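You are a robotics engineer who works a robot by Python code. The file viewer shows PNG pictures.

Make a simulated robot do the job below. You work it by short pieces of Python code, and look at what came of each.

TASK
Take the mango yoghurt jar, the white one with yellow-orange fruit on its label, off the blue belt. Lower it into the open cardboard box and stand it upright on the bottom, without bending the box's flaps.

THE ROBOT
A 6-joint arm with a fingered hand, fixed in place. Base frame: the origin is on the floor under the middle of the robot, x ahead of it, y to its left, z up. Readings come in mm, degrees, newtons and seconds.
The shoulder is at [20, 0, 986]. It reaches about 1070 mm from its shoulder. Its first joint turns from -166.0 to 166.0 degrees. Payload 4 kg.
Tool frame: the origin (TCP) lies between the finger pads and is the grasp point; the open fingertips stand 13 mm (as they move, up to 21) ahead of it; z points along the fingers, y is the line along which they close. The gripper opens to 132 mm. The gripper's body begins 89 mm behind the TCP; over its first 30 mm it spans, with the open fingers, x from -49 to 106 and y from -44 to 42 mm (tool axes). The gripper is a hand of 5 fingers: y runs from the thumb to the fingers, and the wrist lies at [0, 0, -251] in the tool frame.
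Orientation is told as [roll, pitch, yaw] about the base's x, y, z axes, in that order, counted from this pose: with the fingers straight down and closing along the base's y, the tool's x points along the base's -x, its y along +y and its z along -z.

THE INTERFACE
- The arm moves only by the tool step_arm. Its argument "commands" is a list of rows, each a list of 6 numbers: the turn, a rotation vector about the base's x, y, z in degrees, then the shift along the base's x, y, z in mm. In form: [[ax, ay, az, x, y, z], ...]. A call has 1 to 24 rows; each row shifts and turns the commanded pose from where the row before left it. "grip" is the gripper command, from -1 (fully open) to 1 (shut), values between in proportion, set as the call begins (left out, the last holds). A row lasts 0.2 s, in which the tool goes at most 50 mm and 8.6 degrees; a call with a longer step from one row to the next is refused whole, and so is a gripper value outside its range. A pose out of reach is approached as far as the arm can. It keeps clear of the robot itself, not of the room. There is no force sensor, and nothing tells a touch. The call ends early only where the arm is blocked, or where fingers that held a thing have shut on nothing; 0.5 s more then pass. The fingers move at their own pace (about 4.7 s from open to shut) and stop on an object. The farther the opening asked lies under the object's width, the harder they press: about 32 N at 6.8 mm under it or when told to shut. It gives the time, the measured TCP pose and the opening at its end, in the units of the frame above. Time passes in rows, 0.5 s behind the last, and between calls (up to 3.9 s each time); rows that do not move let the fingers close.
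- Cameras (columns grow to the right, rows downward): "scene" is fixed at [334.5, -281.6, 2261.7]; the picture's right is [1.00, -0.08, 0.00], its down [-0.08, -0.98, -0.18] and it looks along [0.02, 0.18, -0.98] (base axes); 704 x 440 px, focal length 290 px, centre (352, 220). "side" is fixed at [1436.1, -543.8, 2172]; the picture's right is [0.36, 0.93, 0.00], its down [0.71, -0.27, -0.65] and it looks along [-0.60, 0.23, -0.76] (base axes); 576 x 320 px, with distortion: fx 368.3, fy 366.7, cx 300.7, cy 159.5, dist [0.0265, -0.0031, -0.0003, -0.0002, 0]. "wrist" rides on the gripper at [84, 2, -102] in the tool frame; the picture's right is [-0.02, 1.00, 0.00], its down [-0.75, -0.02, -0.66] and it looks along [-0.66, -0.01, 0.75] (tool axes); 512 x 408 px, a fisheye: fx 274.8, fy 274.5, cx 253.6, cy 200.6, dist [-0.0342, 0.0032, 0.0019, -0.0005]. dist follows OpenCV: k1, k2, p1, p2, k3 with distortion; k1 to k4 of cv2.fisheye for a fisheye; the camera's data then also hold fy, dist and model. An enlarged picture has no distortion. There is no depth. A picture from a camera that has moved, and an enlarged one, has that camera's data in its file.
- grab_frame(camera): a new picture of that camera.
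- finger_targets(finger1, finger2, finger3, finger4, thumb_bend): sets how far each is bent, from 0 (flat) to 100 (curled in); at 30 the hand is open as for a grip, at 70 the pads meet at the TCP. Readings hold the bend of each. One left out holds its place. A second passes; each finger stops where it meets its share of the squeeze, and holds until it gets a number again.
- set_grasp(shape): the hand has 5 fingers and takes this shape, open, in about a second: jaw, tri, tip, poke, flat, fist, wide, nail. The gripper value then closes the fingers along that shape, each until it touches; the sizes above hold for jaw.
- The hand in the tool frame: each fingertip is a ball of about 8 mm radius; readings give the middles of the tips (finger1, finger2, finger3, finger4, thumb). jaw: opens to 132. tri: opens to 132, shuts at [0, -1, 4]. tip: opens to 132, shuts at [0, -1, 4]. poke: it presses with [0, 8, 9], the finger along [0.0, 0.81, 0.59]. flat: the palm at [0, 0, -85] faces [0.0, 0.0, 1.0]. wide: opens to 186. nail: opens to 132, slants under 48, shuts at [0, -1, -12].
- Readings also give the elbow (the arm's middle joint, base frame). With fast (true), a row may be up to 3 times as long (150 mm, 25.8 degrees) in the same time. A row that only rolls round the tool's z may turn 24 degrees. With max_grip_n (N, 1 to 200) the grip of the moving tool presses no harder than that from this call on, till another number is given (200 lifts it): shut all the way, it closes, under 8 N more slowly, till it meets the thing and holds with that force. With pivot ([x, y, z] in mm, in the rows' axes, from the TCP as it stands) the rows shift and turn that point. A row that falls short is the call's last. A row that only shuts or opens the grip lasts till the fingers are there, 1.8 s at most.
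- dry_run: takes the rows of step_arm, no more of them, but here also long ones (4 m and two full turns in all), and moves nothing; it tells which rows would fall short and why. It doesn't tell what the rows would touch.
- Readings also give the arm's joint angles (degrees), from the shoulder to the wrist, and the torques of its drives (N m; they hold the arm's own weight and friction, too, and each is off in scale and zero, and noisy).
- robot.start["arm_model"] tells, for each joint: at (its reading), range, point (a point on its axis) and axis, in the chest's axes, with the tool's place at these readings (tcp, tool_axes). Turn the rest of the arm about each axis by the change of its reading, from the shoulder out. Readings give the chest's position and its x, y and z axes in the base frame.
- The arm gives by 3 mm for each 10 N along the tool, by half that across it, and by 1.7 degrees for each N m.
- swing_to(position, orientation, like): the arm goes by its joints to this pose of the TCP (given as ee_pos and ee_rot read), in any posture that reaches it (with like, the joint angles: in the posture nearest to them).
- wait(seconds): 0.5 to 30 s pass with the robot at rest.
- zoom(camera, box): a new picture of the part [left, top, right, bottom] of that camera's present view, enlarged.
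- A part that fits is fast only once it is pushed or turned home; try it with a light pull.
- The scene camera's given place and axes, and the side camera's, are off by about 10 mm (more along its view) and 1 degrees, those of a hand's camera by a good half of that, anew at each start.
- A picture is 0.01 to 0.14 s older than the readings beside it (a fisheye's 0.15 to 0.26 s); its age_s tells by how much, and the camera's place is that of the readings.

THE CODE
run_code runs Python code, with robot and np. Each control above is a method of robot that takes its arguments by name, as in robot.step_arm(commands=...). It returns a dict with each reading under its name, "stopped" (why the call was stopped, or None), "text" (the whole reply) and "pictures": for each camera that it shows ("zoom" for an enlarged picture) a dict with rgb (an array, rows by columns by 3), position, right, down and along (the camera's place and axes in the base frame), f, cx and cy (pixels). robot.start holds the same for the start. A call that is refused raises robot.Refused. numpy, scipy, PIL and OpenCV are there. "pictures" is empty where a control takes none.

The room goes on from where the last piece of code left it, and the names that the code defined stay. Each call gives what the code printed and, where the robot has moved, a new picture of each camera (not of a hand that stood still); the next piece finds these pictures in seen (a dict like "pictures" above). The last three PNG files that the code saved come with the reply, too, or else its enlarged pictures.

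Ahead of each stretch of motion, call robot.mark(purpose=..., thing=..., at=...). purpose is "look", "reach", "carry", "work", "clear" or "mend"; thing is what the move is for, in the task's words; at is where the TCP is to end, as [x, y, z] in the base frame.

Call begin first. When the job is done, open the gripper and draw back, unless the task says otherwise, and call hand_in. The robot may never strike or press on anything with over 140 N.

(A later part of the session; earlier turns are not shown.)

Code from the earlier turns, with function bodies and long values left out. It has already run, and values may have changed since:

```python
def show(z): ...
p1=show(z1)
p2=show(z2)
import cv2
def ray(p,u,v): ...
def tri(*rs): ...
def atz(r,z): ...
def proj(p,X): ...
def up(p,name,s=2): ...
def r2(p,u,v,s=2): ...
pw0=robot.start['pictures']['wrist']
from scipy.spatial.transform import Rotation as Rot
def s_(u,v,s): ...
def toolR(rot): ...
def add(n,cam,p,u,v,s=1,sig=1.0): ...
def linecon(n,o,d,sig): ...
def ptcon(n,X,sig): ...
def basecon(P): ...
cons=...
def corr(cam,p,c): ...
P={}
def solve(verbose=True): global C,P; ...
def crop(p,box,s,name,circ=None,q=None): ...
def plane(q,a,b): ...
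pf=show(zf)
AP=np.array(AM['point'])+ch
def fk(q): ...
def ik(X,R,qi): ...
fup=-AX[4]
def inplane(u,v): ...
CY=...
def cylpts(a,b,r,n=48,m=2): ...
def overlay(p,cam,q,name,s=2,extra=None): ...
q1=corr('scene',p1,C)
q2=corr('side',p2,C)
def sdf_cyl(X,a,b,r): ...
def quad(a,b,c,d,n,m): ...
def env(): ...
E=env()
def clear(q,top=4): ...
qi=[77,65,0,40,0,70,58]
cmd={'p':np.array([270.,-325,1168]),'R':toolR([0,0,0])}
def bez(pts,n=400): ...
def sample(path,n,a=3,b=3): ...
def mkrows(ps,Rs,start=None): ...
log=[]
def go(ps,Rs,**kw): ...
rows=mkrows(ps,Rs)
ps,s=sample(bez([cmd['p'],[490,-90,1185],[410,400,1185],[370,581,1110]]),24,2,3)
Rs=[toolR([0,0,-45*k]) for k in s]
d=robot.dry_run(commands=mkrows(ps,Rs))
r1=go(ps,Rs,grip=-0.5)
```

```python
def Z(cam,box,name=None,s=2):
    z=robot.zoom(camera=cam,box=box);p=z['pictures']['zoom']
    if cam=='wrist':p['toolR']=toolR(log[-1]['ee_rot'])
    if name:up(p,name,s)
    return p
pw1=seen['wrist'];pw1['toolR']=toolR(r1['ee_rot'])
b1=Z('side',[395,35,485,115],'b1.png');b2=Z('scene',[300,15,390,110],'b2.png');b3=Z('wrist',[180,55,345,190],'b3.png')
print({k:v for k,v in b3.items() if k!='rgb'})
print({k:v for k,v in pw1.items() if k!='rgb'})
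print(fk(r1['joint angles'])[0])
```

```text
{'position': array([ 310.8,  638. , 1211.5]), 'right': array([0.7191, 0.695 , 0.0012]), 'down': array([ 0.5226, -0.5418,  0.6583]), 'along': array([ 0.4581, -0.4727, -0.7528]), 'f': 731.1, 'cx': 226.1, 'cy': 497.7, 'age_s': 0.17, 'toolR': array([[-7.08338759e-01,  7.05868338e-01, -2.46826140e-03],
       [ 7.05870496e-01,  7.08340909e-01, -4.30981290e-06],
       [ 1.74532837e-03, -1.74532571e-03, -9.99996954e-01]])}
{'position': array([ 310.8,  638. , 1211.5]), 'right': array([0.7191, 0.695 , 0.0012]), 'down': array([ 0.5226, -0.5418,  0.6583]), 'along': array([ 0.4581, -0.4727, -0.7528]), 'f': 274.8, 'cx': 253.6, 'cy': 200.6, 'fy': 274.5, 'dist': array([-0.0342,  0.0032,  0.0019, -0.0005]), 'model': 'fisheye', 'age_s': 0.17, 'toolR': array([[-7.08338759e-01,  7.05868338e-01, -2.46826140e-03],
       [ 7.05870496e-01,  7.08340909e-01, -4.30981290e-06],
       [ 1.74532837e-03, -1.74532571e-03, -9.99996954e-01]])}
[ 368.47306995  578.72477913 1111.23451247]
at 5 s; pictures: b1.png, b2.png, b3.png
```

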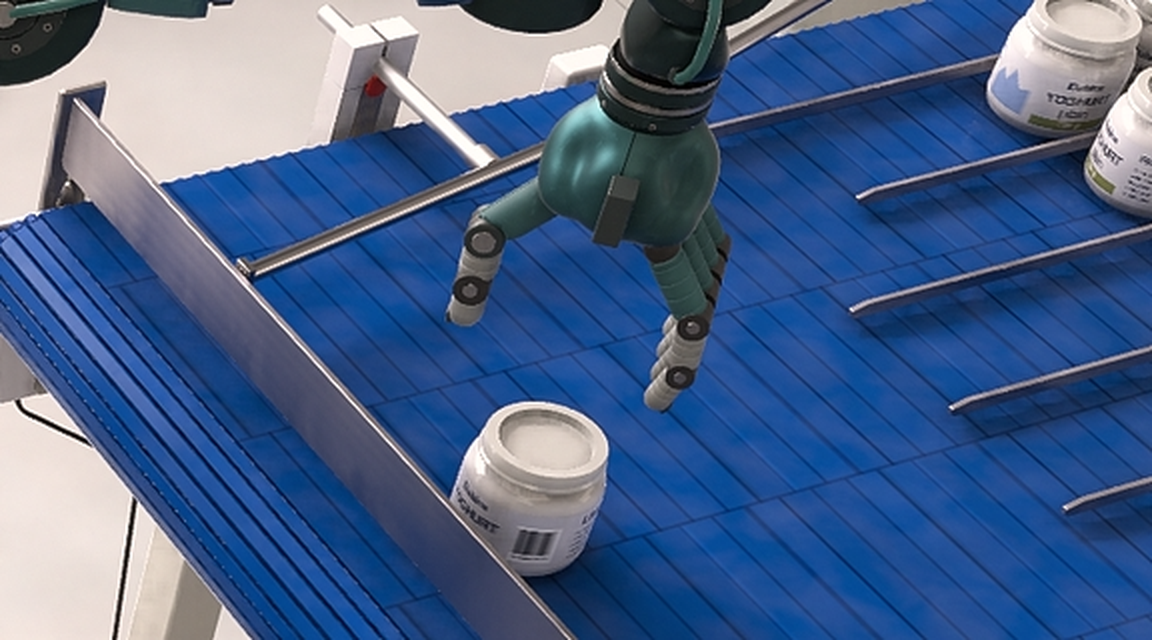

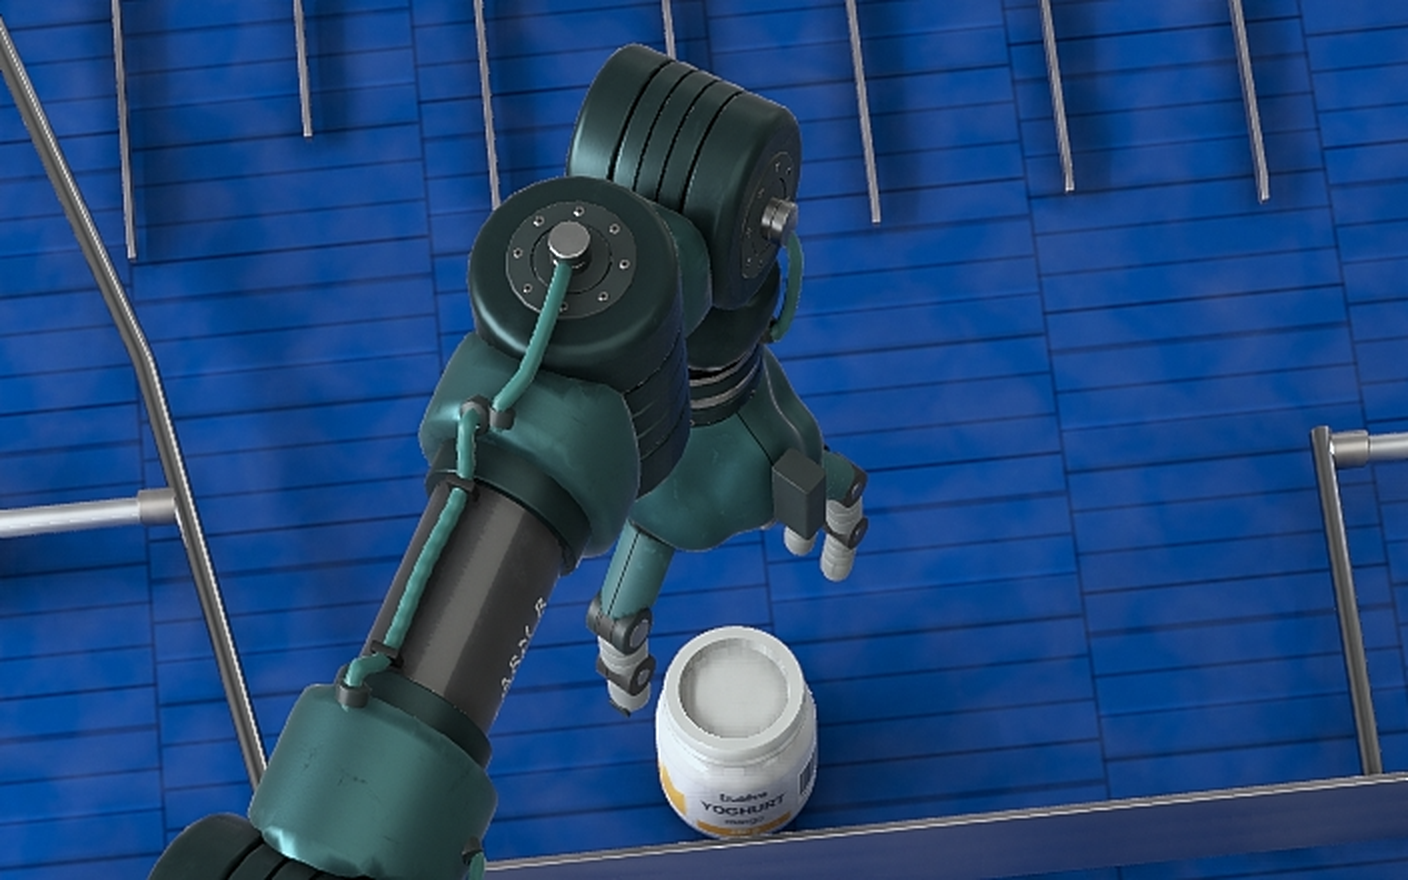

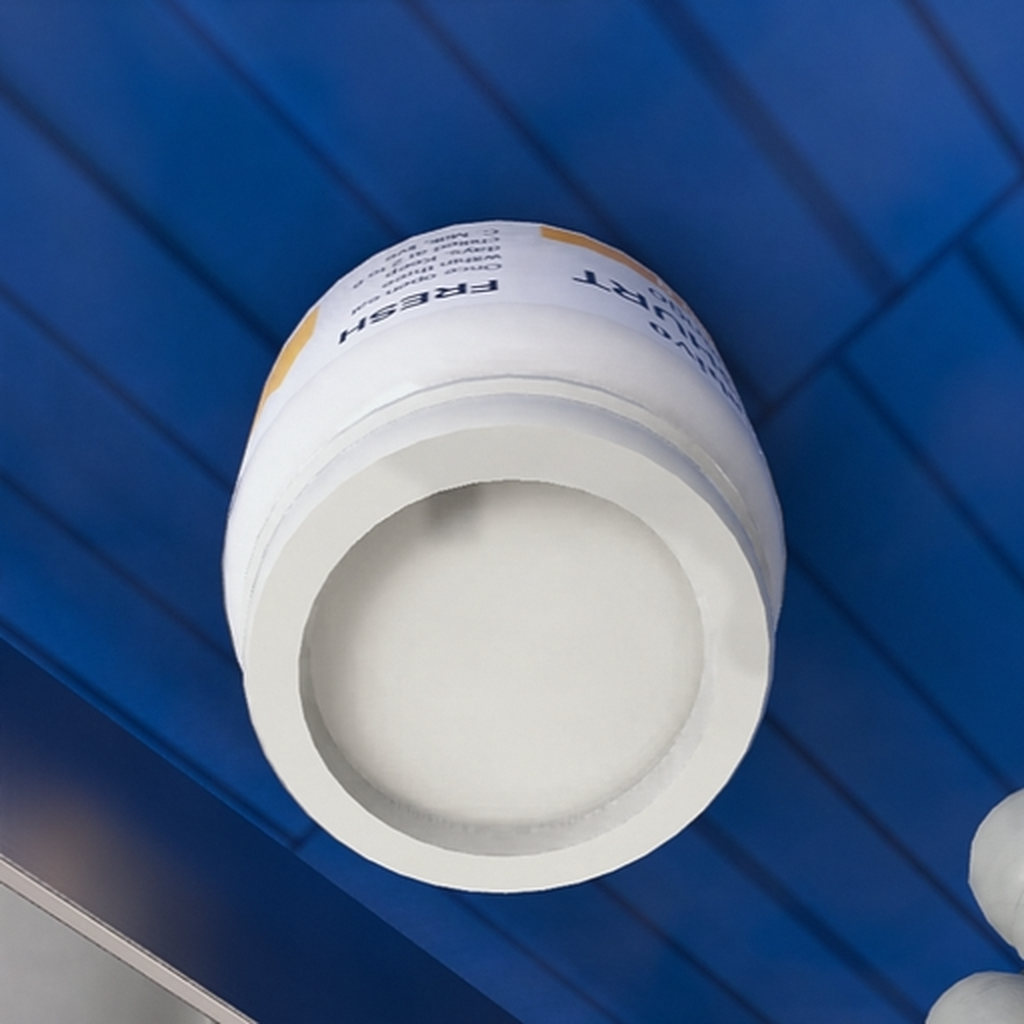

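```python
def tipw(r,i): return np.array(r['ee_pos'])+toolR(r['ee_rot'])@np.array(r['fingertips'][i])
def fitcirc(q,pts,z,s=2):
    X=np.array([atz(r2(q,u,v,s),z) for u,v in pts])[:,:2]
    A=np.c_[2*X,np.ones(len(X))];c=np.linalg.lstsq(A,(X**2).sum(1),rcond=None)[0];r=np.sqrt(c[2]+c[:2]@c[:2])
    return c[:2],r,np.abs(np.linalg.norm(X-c[:2],axis=1)-r).max()
qb=corr('wrist',b3,C)
outer=[(510,424),(244,690),(768,650),(505,892),(300,810),(700,812),(340,484),(690,490)]
inner=[(510,480),(300,675),(505,856),(350,790),(360,532),(650,528)]
co,ro,e=fitcirc(qb,outer,1037);print(co,ro,e,fitcirc(qb,inner,1037))
print('scene inner',fitcirc(corr('scene',p1,C),[(240+u/5-.4,110+v/5-.4) for u,v in[(277,345),(500,143),(500,539),(340,205),(345,482),(650,198)]],1037,1))
print('side inner',fitcirc(corr('side',p2,C),[(190+u/6-.42,70+v/6-.42) for u,v in[(417,240),(580,144),(480,163),(700,168),(800,232),(470,328)]],1037,1))
uv=proj(qb,[*co,1037])[0];add('jar','wrist',b3,*uv,1,1.5)
add('f4b','side',b1,658,397,2,1.2);add('f4b','scene',b2,836,565,2,1.2);add('thb','side',b1,464,311,2,1.5);add('thb','scene',b2,630,695,2,2)
cons+= [ptcon('f4b',tipw(r1,3),1),ptcon('thb',tipw(r1,4),1)]
add('ped','wrist',pw1,163,251,1,1.2)
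add('f1w','wrist',pw1,369,139,1,1.5);cons.append(ptcon('f1w',tipw(r1,0),1))
add('thw','wrist',pw1,145,199,1,2);cons.append(ptcon('thw',tipw(r1,4),1))
add('f1w0','wrist',pw0,1190,418,3,1.5);cons.append(ptcon('f1w0',tipw(robot.start,0),1))
L=fk(r1['joint angles'])[2];R,t=L[3]
add('j5capb','scene',b2,569,239,2,1);cons.append(ptcon('j5capb',R@(AP[4]+fup*53.5)+t,2))
solve()
co,ro,e=fitcirc(corr('wrist',b3,C),outer,P['jar'][2]);print(co,ro,e,fitcirc(corr('wrist',b3,C),inner,P['jar'][2]))
b4=Z('side',[340,0,480,70]);overlay(b4,'side',r1['joint angles'],'b4.png');up(b4,'b5.png')
b6=Z('wrist',[60,100,470,400],'b6.png')
```

```text
[383.44291212 576.28105763] 35.472199285193106 0.3694749907255286 (array([383.38131601, 576.73270804]), np.float64(28.40038077132697), np.float64(0.5548279204647955))
scene inner (array([370.21784612, 581.57112178]), np.float64(28.55245626604228), np.float64(0.2799054968320256))
side inner (array([368.81770331, 581.3973774 ]), np.float64(27.502944080714233), np.float64(0.48932109420223924))
cost 21.18192106319434 {'scene': array([ 0.37,  0.81, -0.69, -1.73, -8.73, 16.33]), 'side': array([ 0.32, -0.72, -0.09,  0.82,  8.61,  1.77]), 'wrist': array([-0.22, -0.16,  0.  ,  9.56,  1.78, -3.86])}
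bNW [373.8 192.3  12.6] [3.8 2.5 8.4] [0.2, 0.4]
bSE [ 705.9 -138.8   12.6] [3.8 2.1 8.3] [0.1, 0.5, 0.6]
bSW [ 374.4 -138.6   12.6] [4.  2.1 8.3] [0.1, 0.2]
botSW [ 121.8 -942.6  614.5] [4.3 3.7 5.6] [0.1, 0.1]
clipN [ 148.7 -622.1  933.4] [3.2 2.9 6.5] [0.6, 1.4]
clipN0 [ 101.7 -616.   956.4] [3.1 2.3 4.1] [0.2, 0.2]
clipW [  60.4 -687.6  957.2] [3.3 2.5 4.3] [0.1, 0.1]
f1w [ 385.6  644.  1105. ] [0.9 0.8 0.9] [0.6]
f1w0 [ 234.9 -251.  1163.1] [0.8 0.8 0.9] [0.3]
f4 [ 304.9 -251.1 1162.8] [1.9 1.6 1.8] [0.6]
f4b [ 434.2  596.5 1105.1] [0.9 0.9 0.9] [0.7, 0.5]
fEN [ 697.5 -656.  1020.6] [2.5 2.2 3.8] [0.1, 0.1]
fES [ 696.7 -936.8 1019.3] [2.8 2.8 3.7] [0.2, 0.1, 0.4]
fNE [ 637.2 -577.  1014.2] [2.4 2.  3.7] [0.1, 0.1]
fNW [ 122.2 -578.1 1011. ] [2.3 2.2 3.2] [0.1, 0.6, 0.4]
fWN [  25.4 -658.9  991.7] [3.4 2.5 4.6] [0.1, 0.1]
fl [ 264.2 -941.5  614.3] [4.  3.6 5.6] [0.1, 0.1]
j5cap [ 225.2 -266.8 1488.9] [1.3 1.3 2.3] [0.1, 0.3]
j5capb [ 321.9  507.8 1414.9] [1.2 1.7 1.8] [0.4]
j6cap [ 301.9 -300.1 1420.7] [2.5 1.7 1.4] [0.3]
jar [ 380.1  580.2 1038.9] [0.8 0.8 1.3] [0.4, 0.4, 0.2]
lever [-127.8 -443.2  994.7] [4.5 2.4 5.7] [0.2, 0.2]
padbolt [ -46.7 -487.8  958.4] [2.9 1.9 3.5] [0.2, 0.2]
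ped [539.   25.4 742.7] [1.9 1.3 3.1] [0.4, 0.5, 0.7]
post [   8.9 -399.5  759. ] [3.2 1.8 4.2] [0.3, 0.3]
rb0 [218.3  -0.8  43.3] [4.  1.6 7.7] [1.5, 0.9]
rb120 [-104.2  186.7   43.3] [5.  2.1 7.8] [1.7]
rb240 [-104.6 -185.9   43.5] [5.  2.  7.8] [1.2]
rb300 [ 110.2 -186.6   43.5] [4.3 1.9 7.7] [0.9]
rb60 [111.5 186.5  43.4] [4.2 1.9 7.8] [1.5]
rimNW [ 118.8 -656.   886. ] [2.9 2.5 3.4] [0.5, 0.2, 0.6]
rimSE [ 641.9 -944.4  886.5] [3.  2.9 3.5] [0.2, 0.1, 0.4]
rimSW [ 119.6 -943.4  886.3] [3.5 3.3 3.4] [0.3, 0.4]
rod0 [ 70.6 932.2 972.6] [2.8 4.2 3.3] [0.2, 0.3]
rod1 [ 173.5 1000.8  972.7] [2.7 4.3 3.3] [0.2, 0.4]
rod2 [277.7 914.5 972.9] [2.5 3.9 3.3] [0.3, 0.4]
rod3 [384.1 909.6 972.7] [2.3 3.6 2.9] [0.3, 0.6]
rod4 [489.6 908.  973. ] [2.3 3.8 3.2] [0.1, 0.3]
rod5 [597.6 917.7 972.7] [2.3 3.8 3.2] [0.4, 0.5]
rod6 [707.2 900.4 972.9] [2.2 3.8 3.2] [0.3, 0.5]
th [ 270.7 -400.4 1164. ] [1.9 1.6 1.9] [0.8]
thb [ 326.9  536.6 1107.3] [0.9 1.  1. ] [0.6, 0.9]
thw [ 327.3  537.4 1107.6] [0.9 0.9 0.9] [0.4]
[380.0833326  580.10298794] 35.19800794737333 0.3230398662579361 (array([380.06098315, 580.55950548]), np.float64(28.194361564166897), np.float64(0.5540604935277997))
at 5 s; pictures: b4.png, b5.png, b6.png
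```

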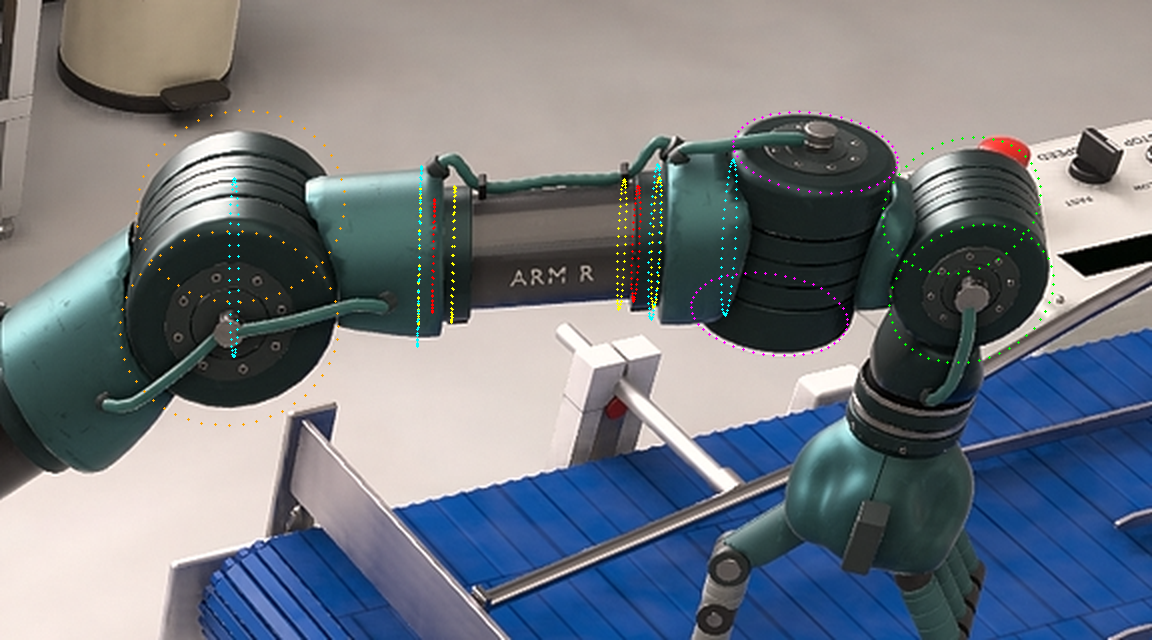

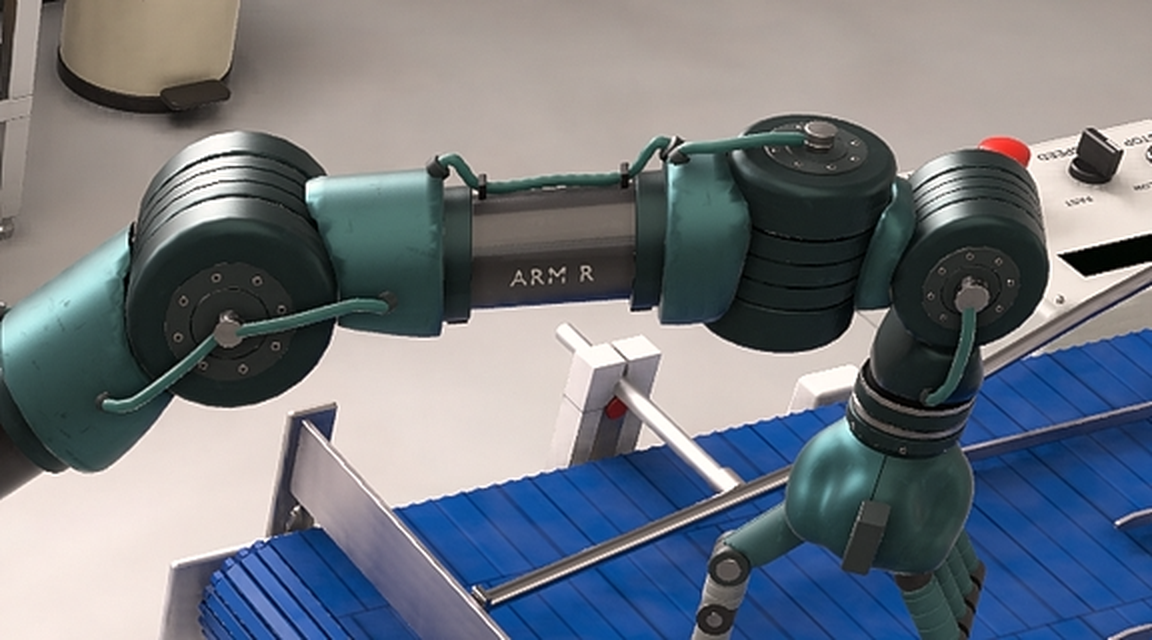

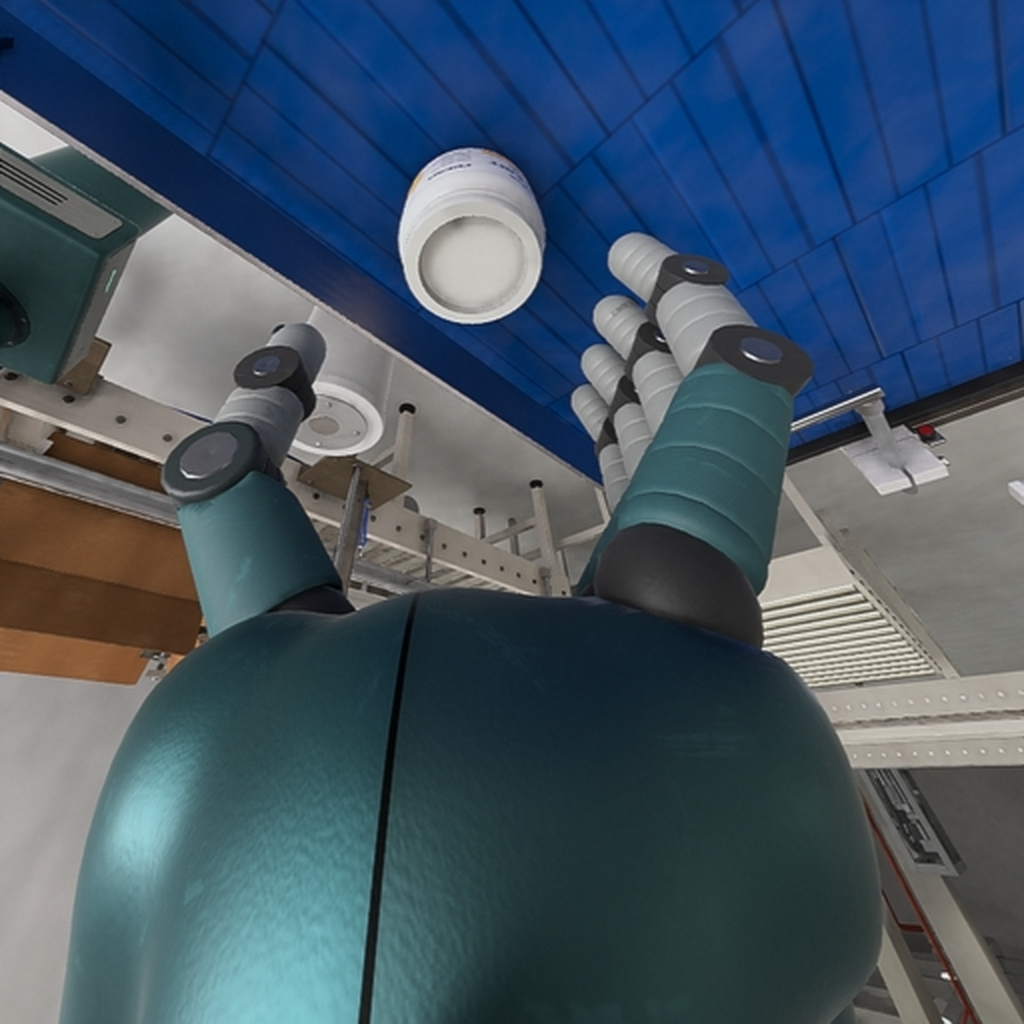

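```python
TILT=Rot.from_euler('x',-1.7,degrees=True).as_matrix()
def HR(yaw,k=1.): return toolR([0,0,yaw])@Rot.from_euler('x',-1.7*k,degrees=True).as_matrix()
ps,s=sample(bez([cmd['p'],[380.7,581.2,1085],[380.7,581.2,1038]]),7,1,3)
robot.mark(purpose='reach',thing='mango yoghurt jar',at=[381,581,1038])
r2_=go(ps,[HR(-45,k) for k in s])
c1=Z('side',[405,65,470,115],'c1.png');c2=Z('wrist',[110,100,410,340],'c2.png');c3=Z('scene',[320,60,380,110],'c3.png')
```

```text
None
time: 7.1
ee_pos: [380.7, 581.2, 1039.3]
ee_rot: [1.5, -0.1, -44.8]
gripper_width: 97.0
shape: jaw
bend: [40.0, 40.0, 40.0, 40.0, 41.0]
fingertips: [[34.4, 57.3, 5.0], [11.4, 58.4, 5.2], [-11.9, 58.5, 5.0], [-34.7, 58.4, 4.7], [-0.2, -60.0, 2.1]]
joint angles: [-58.7, 39.3, 0.0, 60.6, 2.4, 78.6, 11.2]
joint torques: [0.68, -30.2, -0.24, -8.79, -0.12, -0.18, 0.06]
elbow: [186.7, 272.9, 1311.5]
joints allow a turn about the tool's z of: [160.0, -180.0]
chest position: [-1.5, -0.4, 985.9]
chest axes: [[1.0, 0.0, 0.0], [0.0, 1.0, 0.0], [0.0, 0.0, 1.0]]
at 7 s; pictures: scene, wrist, side, c1.png, c2.png, c3.png
```

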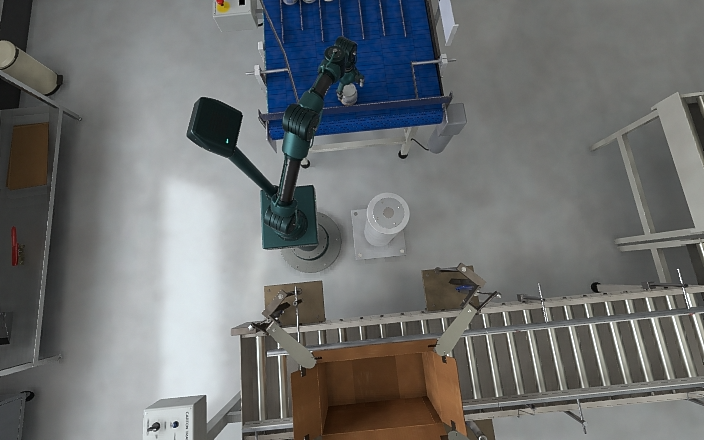

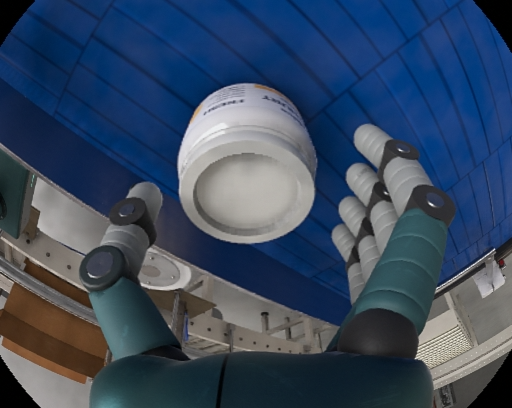

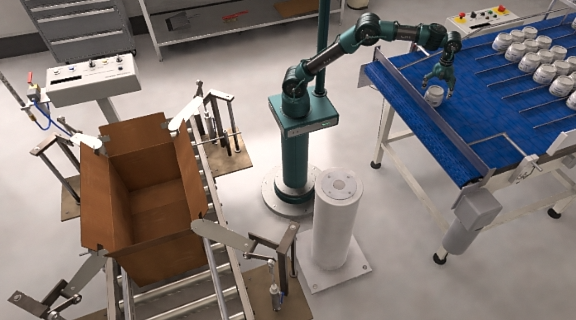

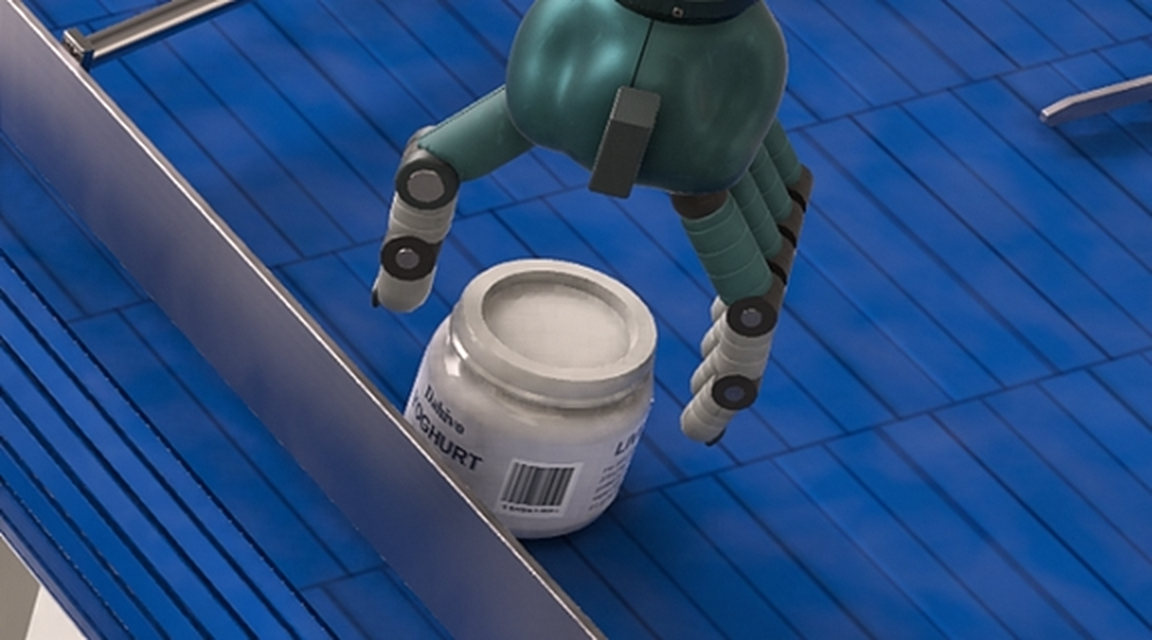

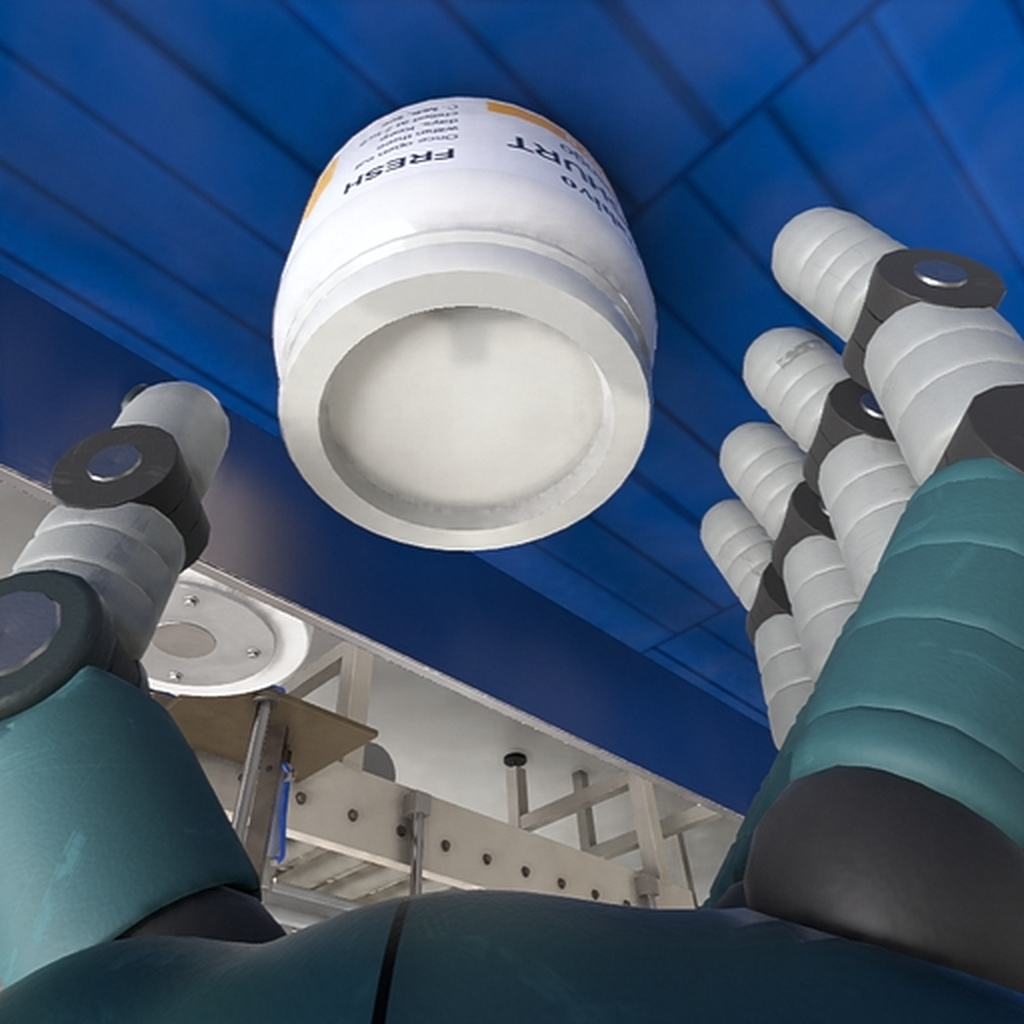

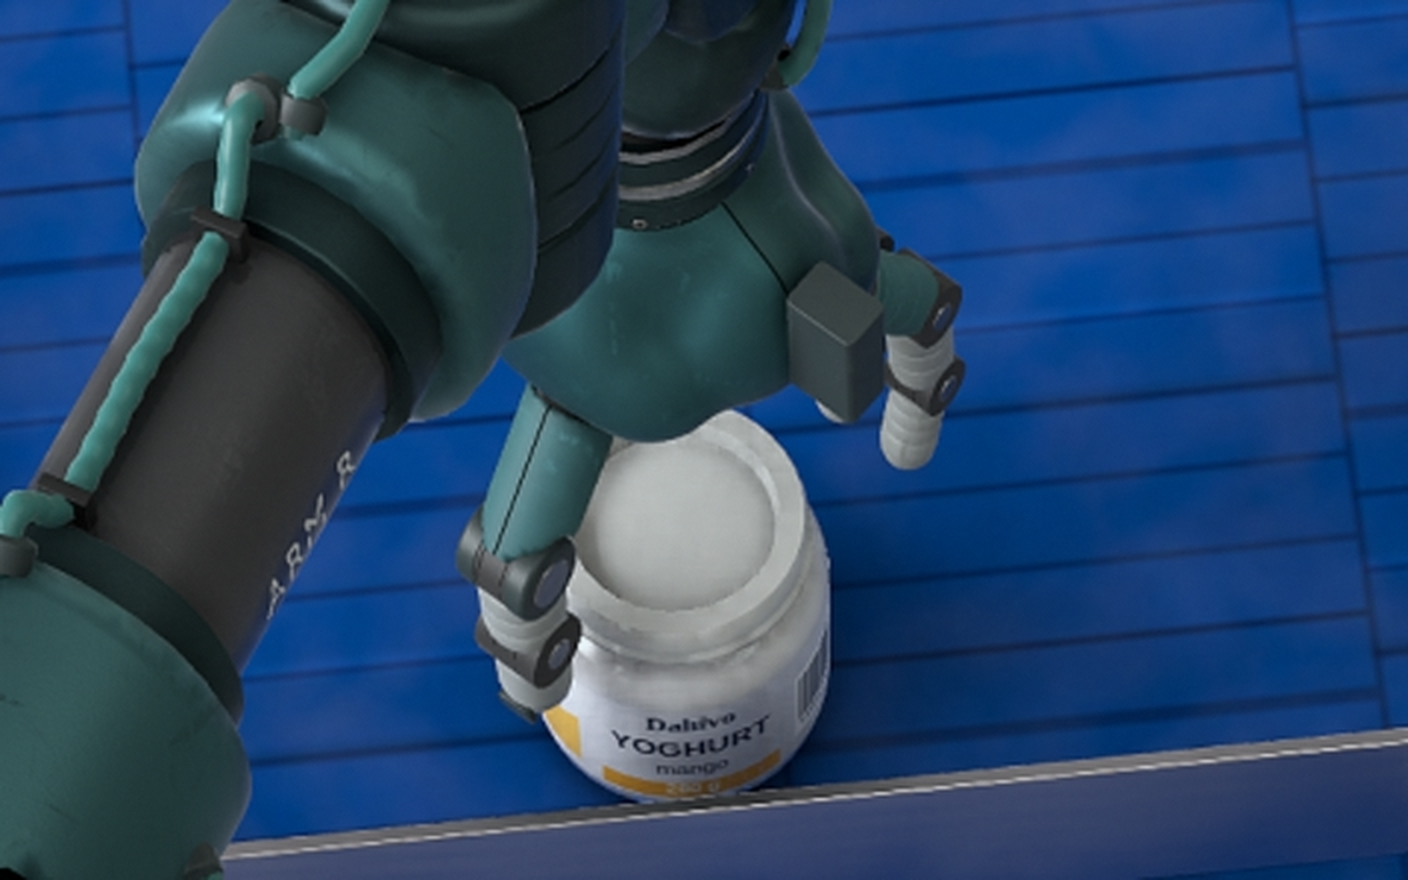

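```python
outer2=[(460,270),(277,410),(651,405),(465,551),(340,513),(590,512),(340,307),(585,305)]
inner2=[(465,306),(319,410),(465,530),(360,492),(360,338),(560,332)]
for z in(1036,1038,1040,1042):
    print(z,fitcirc(corr('wrist',c2,C),outer2,z),fitcirc(corr('wrist',c2,C),inner2,z)[1],'|',fitcirc(corr('wrist',b3,C),outer,z),fitcirc(corr('wrist',b3,C),inner,z)[1])
for i,uv in enumerate([(822,257),(785,368),(756,457),(732,530)]):
    add(f'f{i}c','wrist',c2,*uv,2,1.5);cons.append(ptcon(f'f{i}c',tipw(r2_,i),.5))
add('f3c','side',c1,702,423,2,1.2);add('f3c','scene',c3,908,443,2,1.2)
add('thc','side',c1,404,288,2,1.5);add('thc','wrist',c2,179,426,2,2);add('thc','scene',c3,535,682,2,2.5);cons.append(ptcon('thc',tipw(r2_,4),.5))
qb=corr('wrist',c2,C);co=fitcirc(qb,outer2,1039)[0];add('jar','wrist',c2,*proj(qb,[*co,1039])[0],1,1.2)
add('ped','wrist',c2,180,639,2,1.5)
solve(False);print({k:v.round(2) for k,v in C.items()});print({k:P[k].round(1) for k in('jar','fNW','botSW','rimNW','fl','thc','f1c')})
print([tipw(r2_,i).round(1) for i in range(5)],fk(r2_['joint angles'])[0])
print(fitcirc(corr('wrist',c2,C),outer2,P['jar'][2]),fitcirc(corr('wrist',b3,C),outer,P['jar'][2]))
T=toolR(r2_['ee_rot'])
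for a,b in[((609,122),(850,343)),((653,126),(884,306)),((588,190),(850,422))]:
    X=tri(r2(corr('side',c1,C),*a),r2(corr('scene',c3,C),*b));print('block',(T.T@(X[0]-r2_['ee_pos'])).round(1),X[1])
for n,a,b in[('thumb knuckle',(425,184),(549,587)),('finger knuckle',(752,317),(943,315))]:
    X=tri(r2(corr('side',c1,C),*a),r2(corr('scene',c3,C),*b));print(n,(T.T@(X[0]-r2_['ee_pos'])).round(1),X[1])
```

```text
1036 (array([382.23376505, 580.25718693]), np.float64(35.98697676867025), np.float64(0.4904151129570735)) 28.72677531615012 | (array([381.30376644, 578.99485916]), np.float64(35.77191877848316), np.float64(0.28032195561394246)) 28.645717145624
1038 (array([381.00042113, 581.51261375]), np.float64(35.3303744537911), np.float64(0.4574358036486501)) 28.213019233596288 | (array([380.46027351, 579.753875  ]), np.float64(35.348753319458524), np.float64(0.28019888936863424)) 28.316722985746573
1040 (array([379.79209625, 582.78013465]), np.float64(34.66570716917456), np.float64(0.43091499589979776)) 27.69540518839664 | (array([379.60824983, 580.53497307]), np.float64(34.96381102085673), np.float64(0.29576462129546854)) 28.049301493291537
1042 (array([378.582254  , 584.04812695]), np.float64(34.01359347278159), np.float64(0.4746144482505059)) 27.131916067392076 | (array([378.75499605, 581.25462251]), np.float64(34.568718867676495), np.float64(0.2731931749523113)) 27.709507672667414
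{'scene': array([ 0.38,  0.84, -0.66, -0.76, -9.19, 16.43]), 'side': array([ 0.34, -0.67, -0.08,  0.77,  8.55,  0.39]), 'wrist': array([-0.32, -0.2 , -0.22, 10.04, -0.9 , -4.94])}
{'jar': array([ 379.2,  579.6, 1039.1]), 'fNW': array([ 123.3, -578. , 1013.4]), 'botSW': array([ 122.5, -941.8,  616.7]), 'rimNW': array([ 119.7, -655.9,  888.1]), 'fl': array([ 264.7, -940.6,  616.5]), 'thc': array([ 338.8,  538.9, 1035.2]), 'f1c': array([ 414. ,  630.8, 1035.8])}
[array([ 396.7,  646.2, 1035.7]), array([ 413.8,  630.7, 1035.6]), array([ 430.4,  614.4, 1035.9]), array([ 446.5,  598.3, 1036.2]), array([ 338.6,  538.5, 1035.6])] [ 380.30482254  582.04500193 1039.34967482]
(array([379.23801599, 580.28237822]), np.float64(35.31352737427918), np.float64(0.4601306092440538)) (array([378.81368698, 578.62941264]), np.float64(35.37125218041853), np.float64(0.2854261909371445))
block [ -67.8   -6.5 -134.6] [1.0, 1.0]
block [ -67.8    6.9 -135.9] [0.2, 0.2]
block [ -67.5   -6.5 -105.2] [0.4, 0.4]
thumb knuckle [-11.5 -62.1 -52.1] [0.3, 0.3]
finger knuckle [-43.2  60.9 -51.9] [0.2, 0.2]
at 7 s; pictures: none, as the robot has not moved
```

```python
p=cmd['p']+[-1.2,-1.3,-1.6]
r3=go([p]*7,[cmd['R']]*7,grip=1,max_grip_n=20)
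d1=Z('side',[405,65,470,115],'d1.png');d2=Z('wrist',[110,100,410,340],'d2.png')
print([tipw(r3,i).round(1) for i in range(5)])
```

```text
None
time: 9.0
ee_pos: [380.2, 580.4, 1037.7]
ee_rot: [1.6, -0.1, -45.0]
gripper_width: 65.1
shape: jaw
bend: [55.0, 51.0, 51.0, 55.0, 48.0]
fingertips: [[35.3, 32.2, 4.5], [12.0, 40.4, 5.1], [-11.8, 40.5, 5.0], [-34.8, 33.4, 5.0], [0.0, -48.9, 1.7]]
joint angles: [-58.7, 39.0, 0.0, 61.2, 2.4, 78.2, 11.3]
joint torques: [0.09, -30.24, -0.27, -9.11, 0.02, -0.16, 0.0]
elbow: [184.3, 270.0, 1315.5]
joints allow a turn about the tool's z of: [160.0, -180.0]
chest position: [-1.5, -0.4, 985.9]
chest axes: [[1.0, 0.0, 0.0], [0.0, 1.0, 0.0], [0.0, 0.0, 1.0]]
[array([ 378.1,  628.2, 1034. ]), array([ 400.4,  617.5, 1033.7]), array([ 417.3,  600.8, 1033.9]), array([ 428.5,  579.5, 1033.7]), array([ 345.7,  545.9, 1034.6])]
at 9 s; pictures: scene, wrist, side, d1.png, d2.png
```

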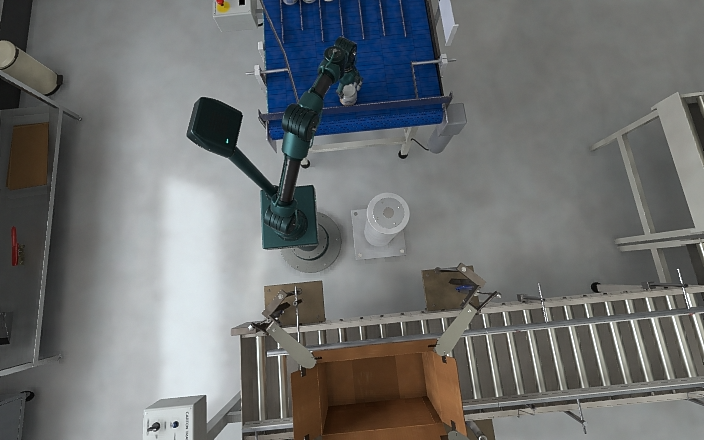

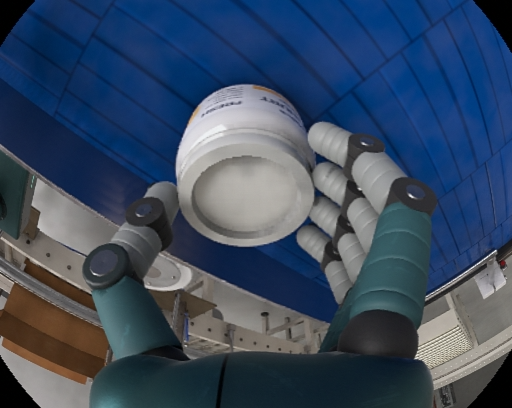

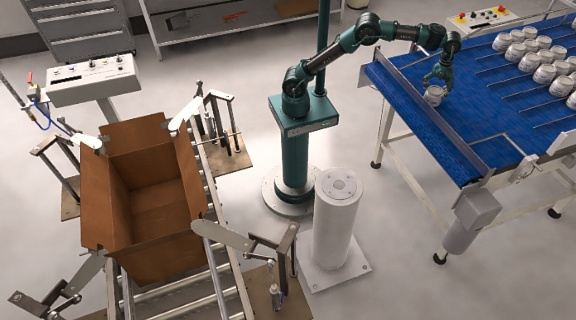

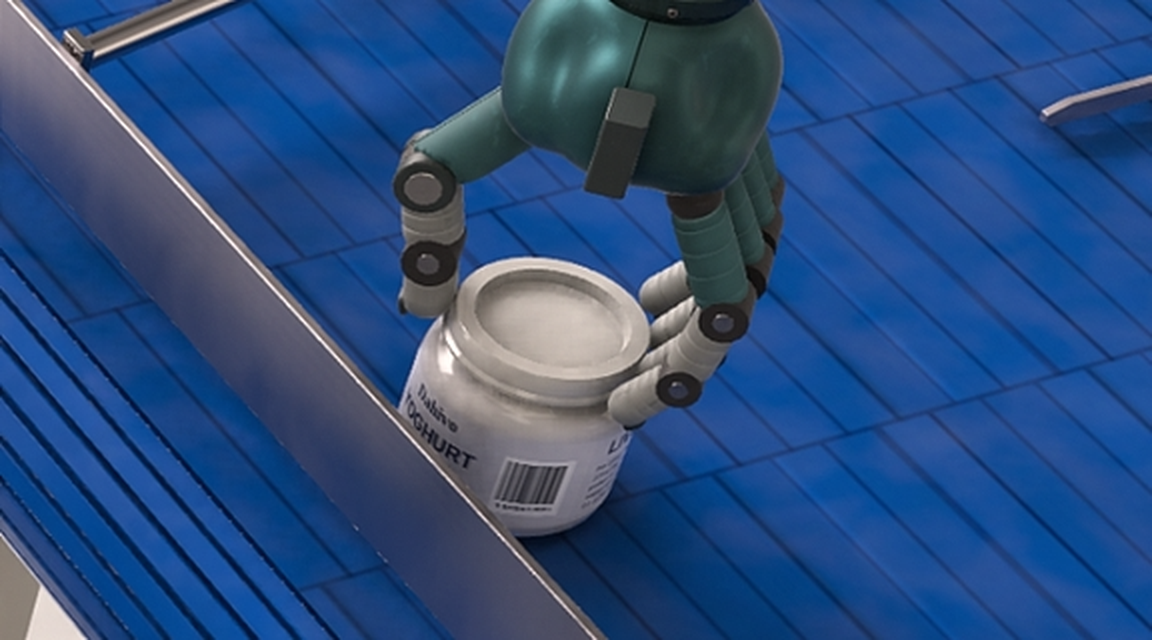

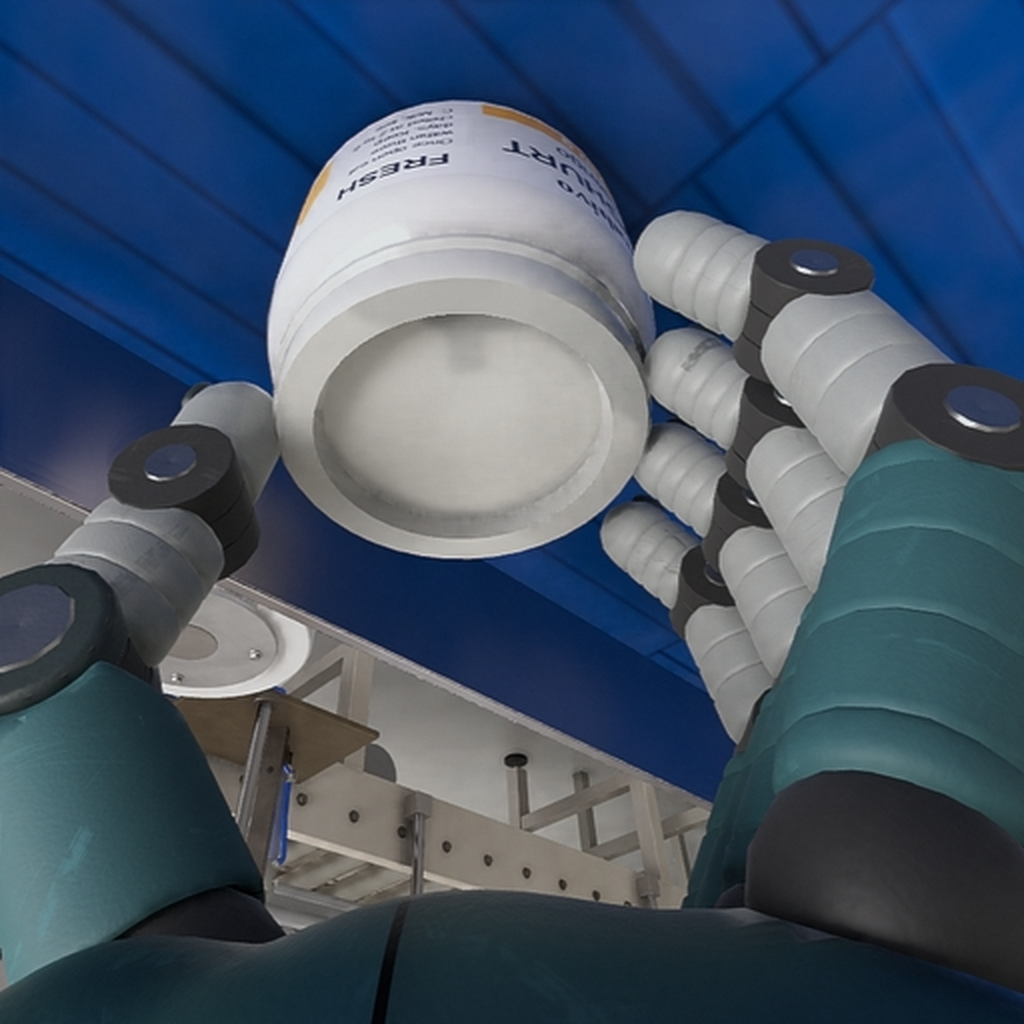

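```python
robot.mark(purpose='carry',thing='mango yoghurt jar',at=[195,-735,693])
p=cmd['p'].copy();pgrasp=p.copy()
r4=go([p+[0,0,h] for h in(2,7,14,21,25)],[cmd['R']]*5)
e1=Z('side',[405,65,470,115],'e1.png');e2=Z('wrist',[110,100,410,340],'e2.png')
def shift(a,b,box):
    g=lambda p:cv2.cvtColor(p['rgb'],cv2.COLOR_RGB2GRAY).astype(np.float32)
    A=g(a)[box[1]:box[3],box[0]:box[2]];m=30;B=g(b)[box[1]-m:box[3]+m,box[0]-m:box[2]+m]
    R=cv2.matchTemplate(B,A,cv2.TM_CCOEFF_NORMED);y,x=np.unravel_index(R.argmax(),R.shape)
    if not(0<x<2*m and 0<y<2*m):return None
    f=lambda l,c,r:.5*(l-r)/(l-2*c+r)
    return round(float(x-m+f(*R[y,x-1:x+2])),2),round(float(y-m+f(*R[y-1:y+2,x])),2),round(float(R.max()),2)
def slip(a,b):print('label',shift(a,b,(165,66,230,103)),shift(a,b,(248,66,298,105)),'lid',shift(a,b,(155,150,300,200)))
slip(d2,e2);print(e2['f'])
```

```text
None
time: 10.6
ee_pos: [380.3, 581.0, 1061.2]
ee_rot: [1.6, -0.1, -44.8]
gripper_width: 58.2
shape: jaw
bend: [69.0, 51.0, 51.0, 60.0, 47.0]
fingertips: [[34.8, 10.3, 5.9], [12.0, 40.4, 5.1], [-11.9, 39.2, 5.5], [-34.5, 25.5, 4.7], [-0.1, -48.7, 2.7]]
joint angles: [-58.8, 38.9, 0.0, 57.7, 3.3, 81.9, 10.4]
joint torques: [0.24, -29.28, 0.03, -9.12, 0.03, -0.08, -0.03]
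elbow: [183.6, 271.5, 1315.3]
joints allow a turn about the tool's z of: [160.0, -180.0]
chest position: [-1.5, -0.4, 985.9]
chest axes: [[1.0, 0.0, 0.0], [0.0, 1.0, 0.0], [0.0, 0.0, 1.0]]
label None None lid (-21.25, 21.56, 0.52)
367.8
at 11 s; pictures: scene, wrist, side, e1.png, e2.png
```

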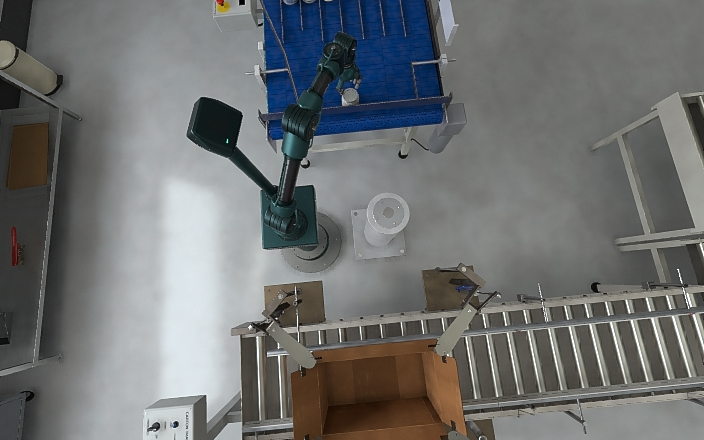

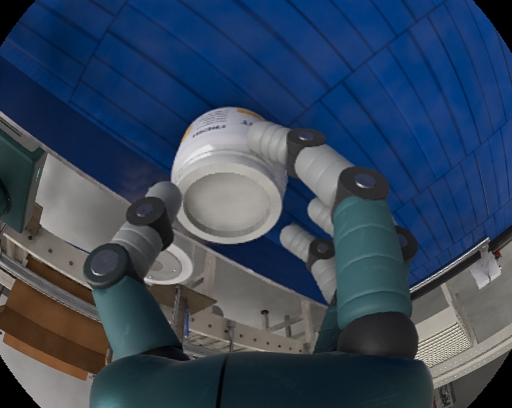

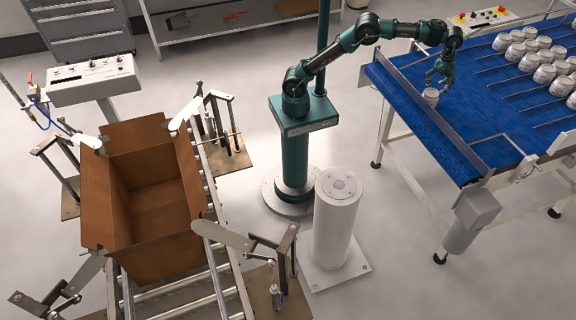

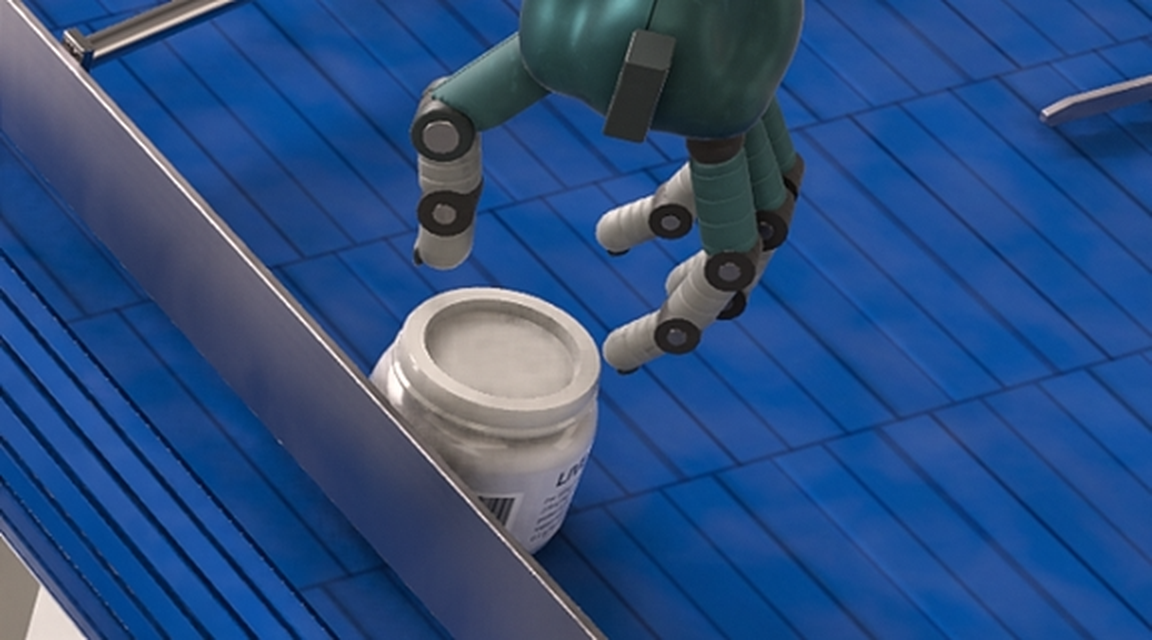

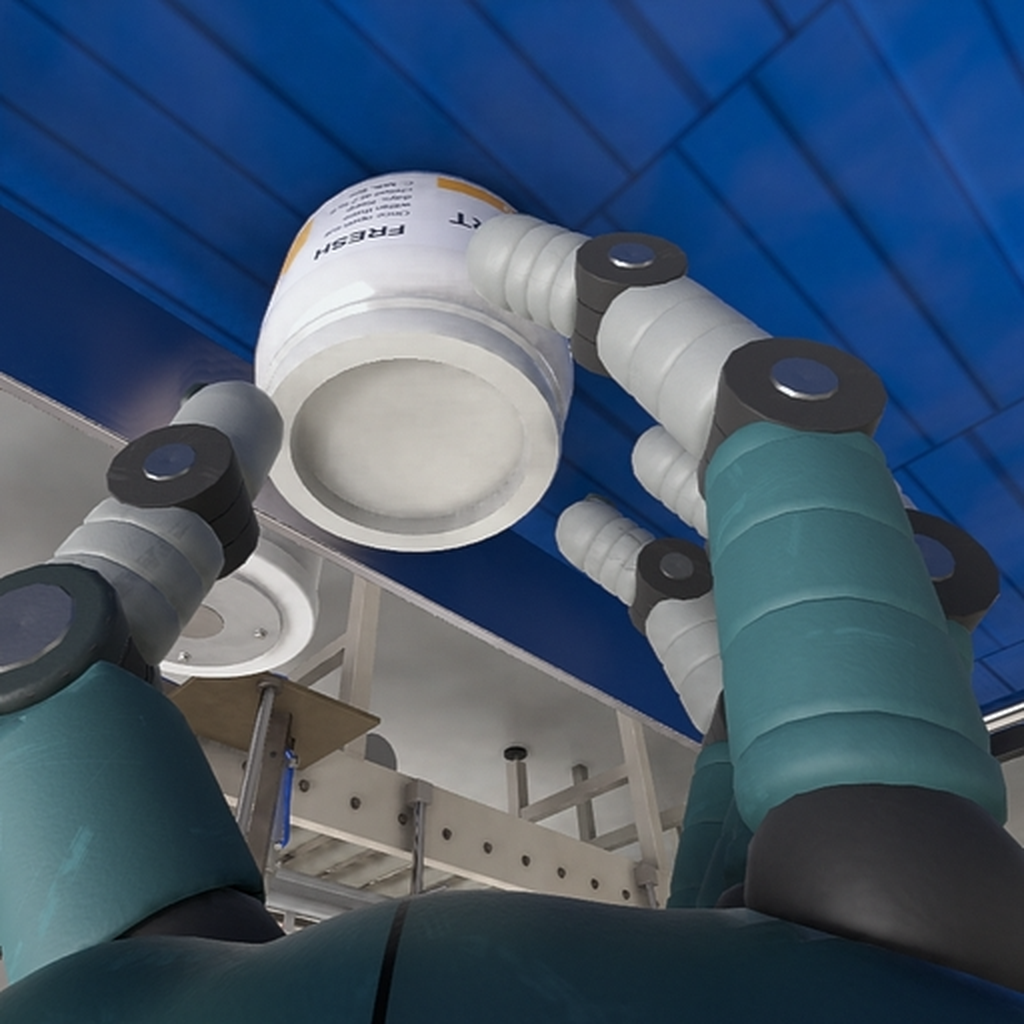

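```python
g=robot.grab_frame(camera='wrist');print(g['text'])
f1=Z('side',[405,65,470,115],'f1.png');f2=Z('wrist',[110,100,410,340],'f2.png');f3=Z('scene',[320,65,380,115],'f3.png')
print(shift(e2,f2,(150,100,210,135)),shift(e1,f1,(200,150,290,215)))
```

```text
taken
(0.03, 0.03, 1.0) (-0.14, -0.02, 0.86)
at 13 s; pictures: f1.png, f2.png, f3.png
```

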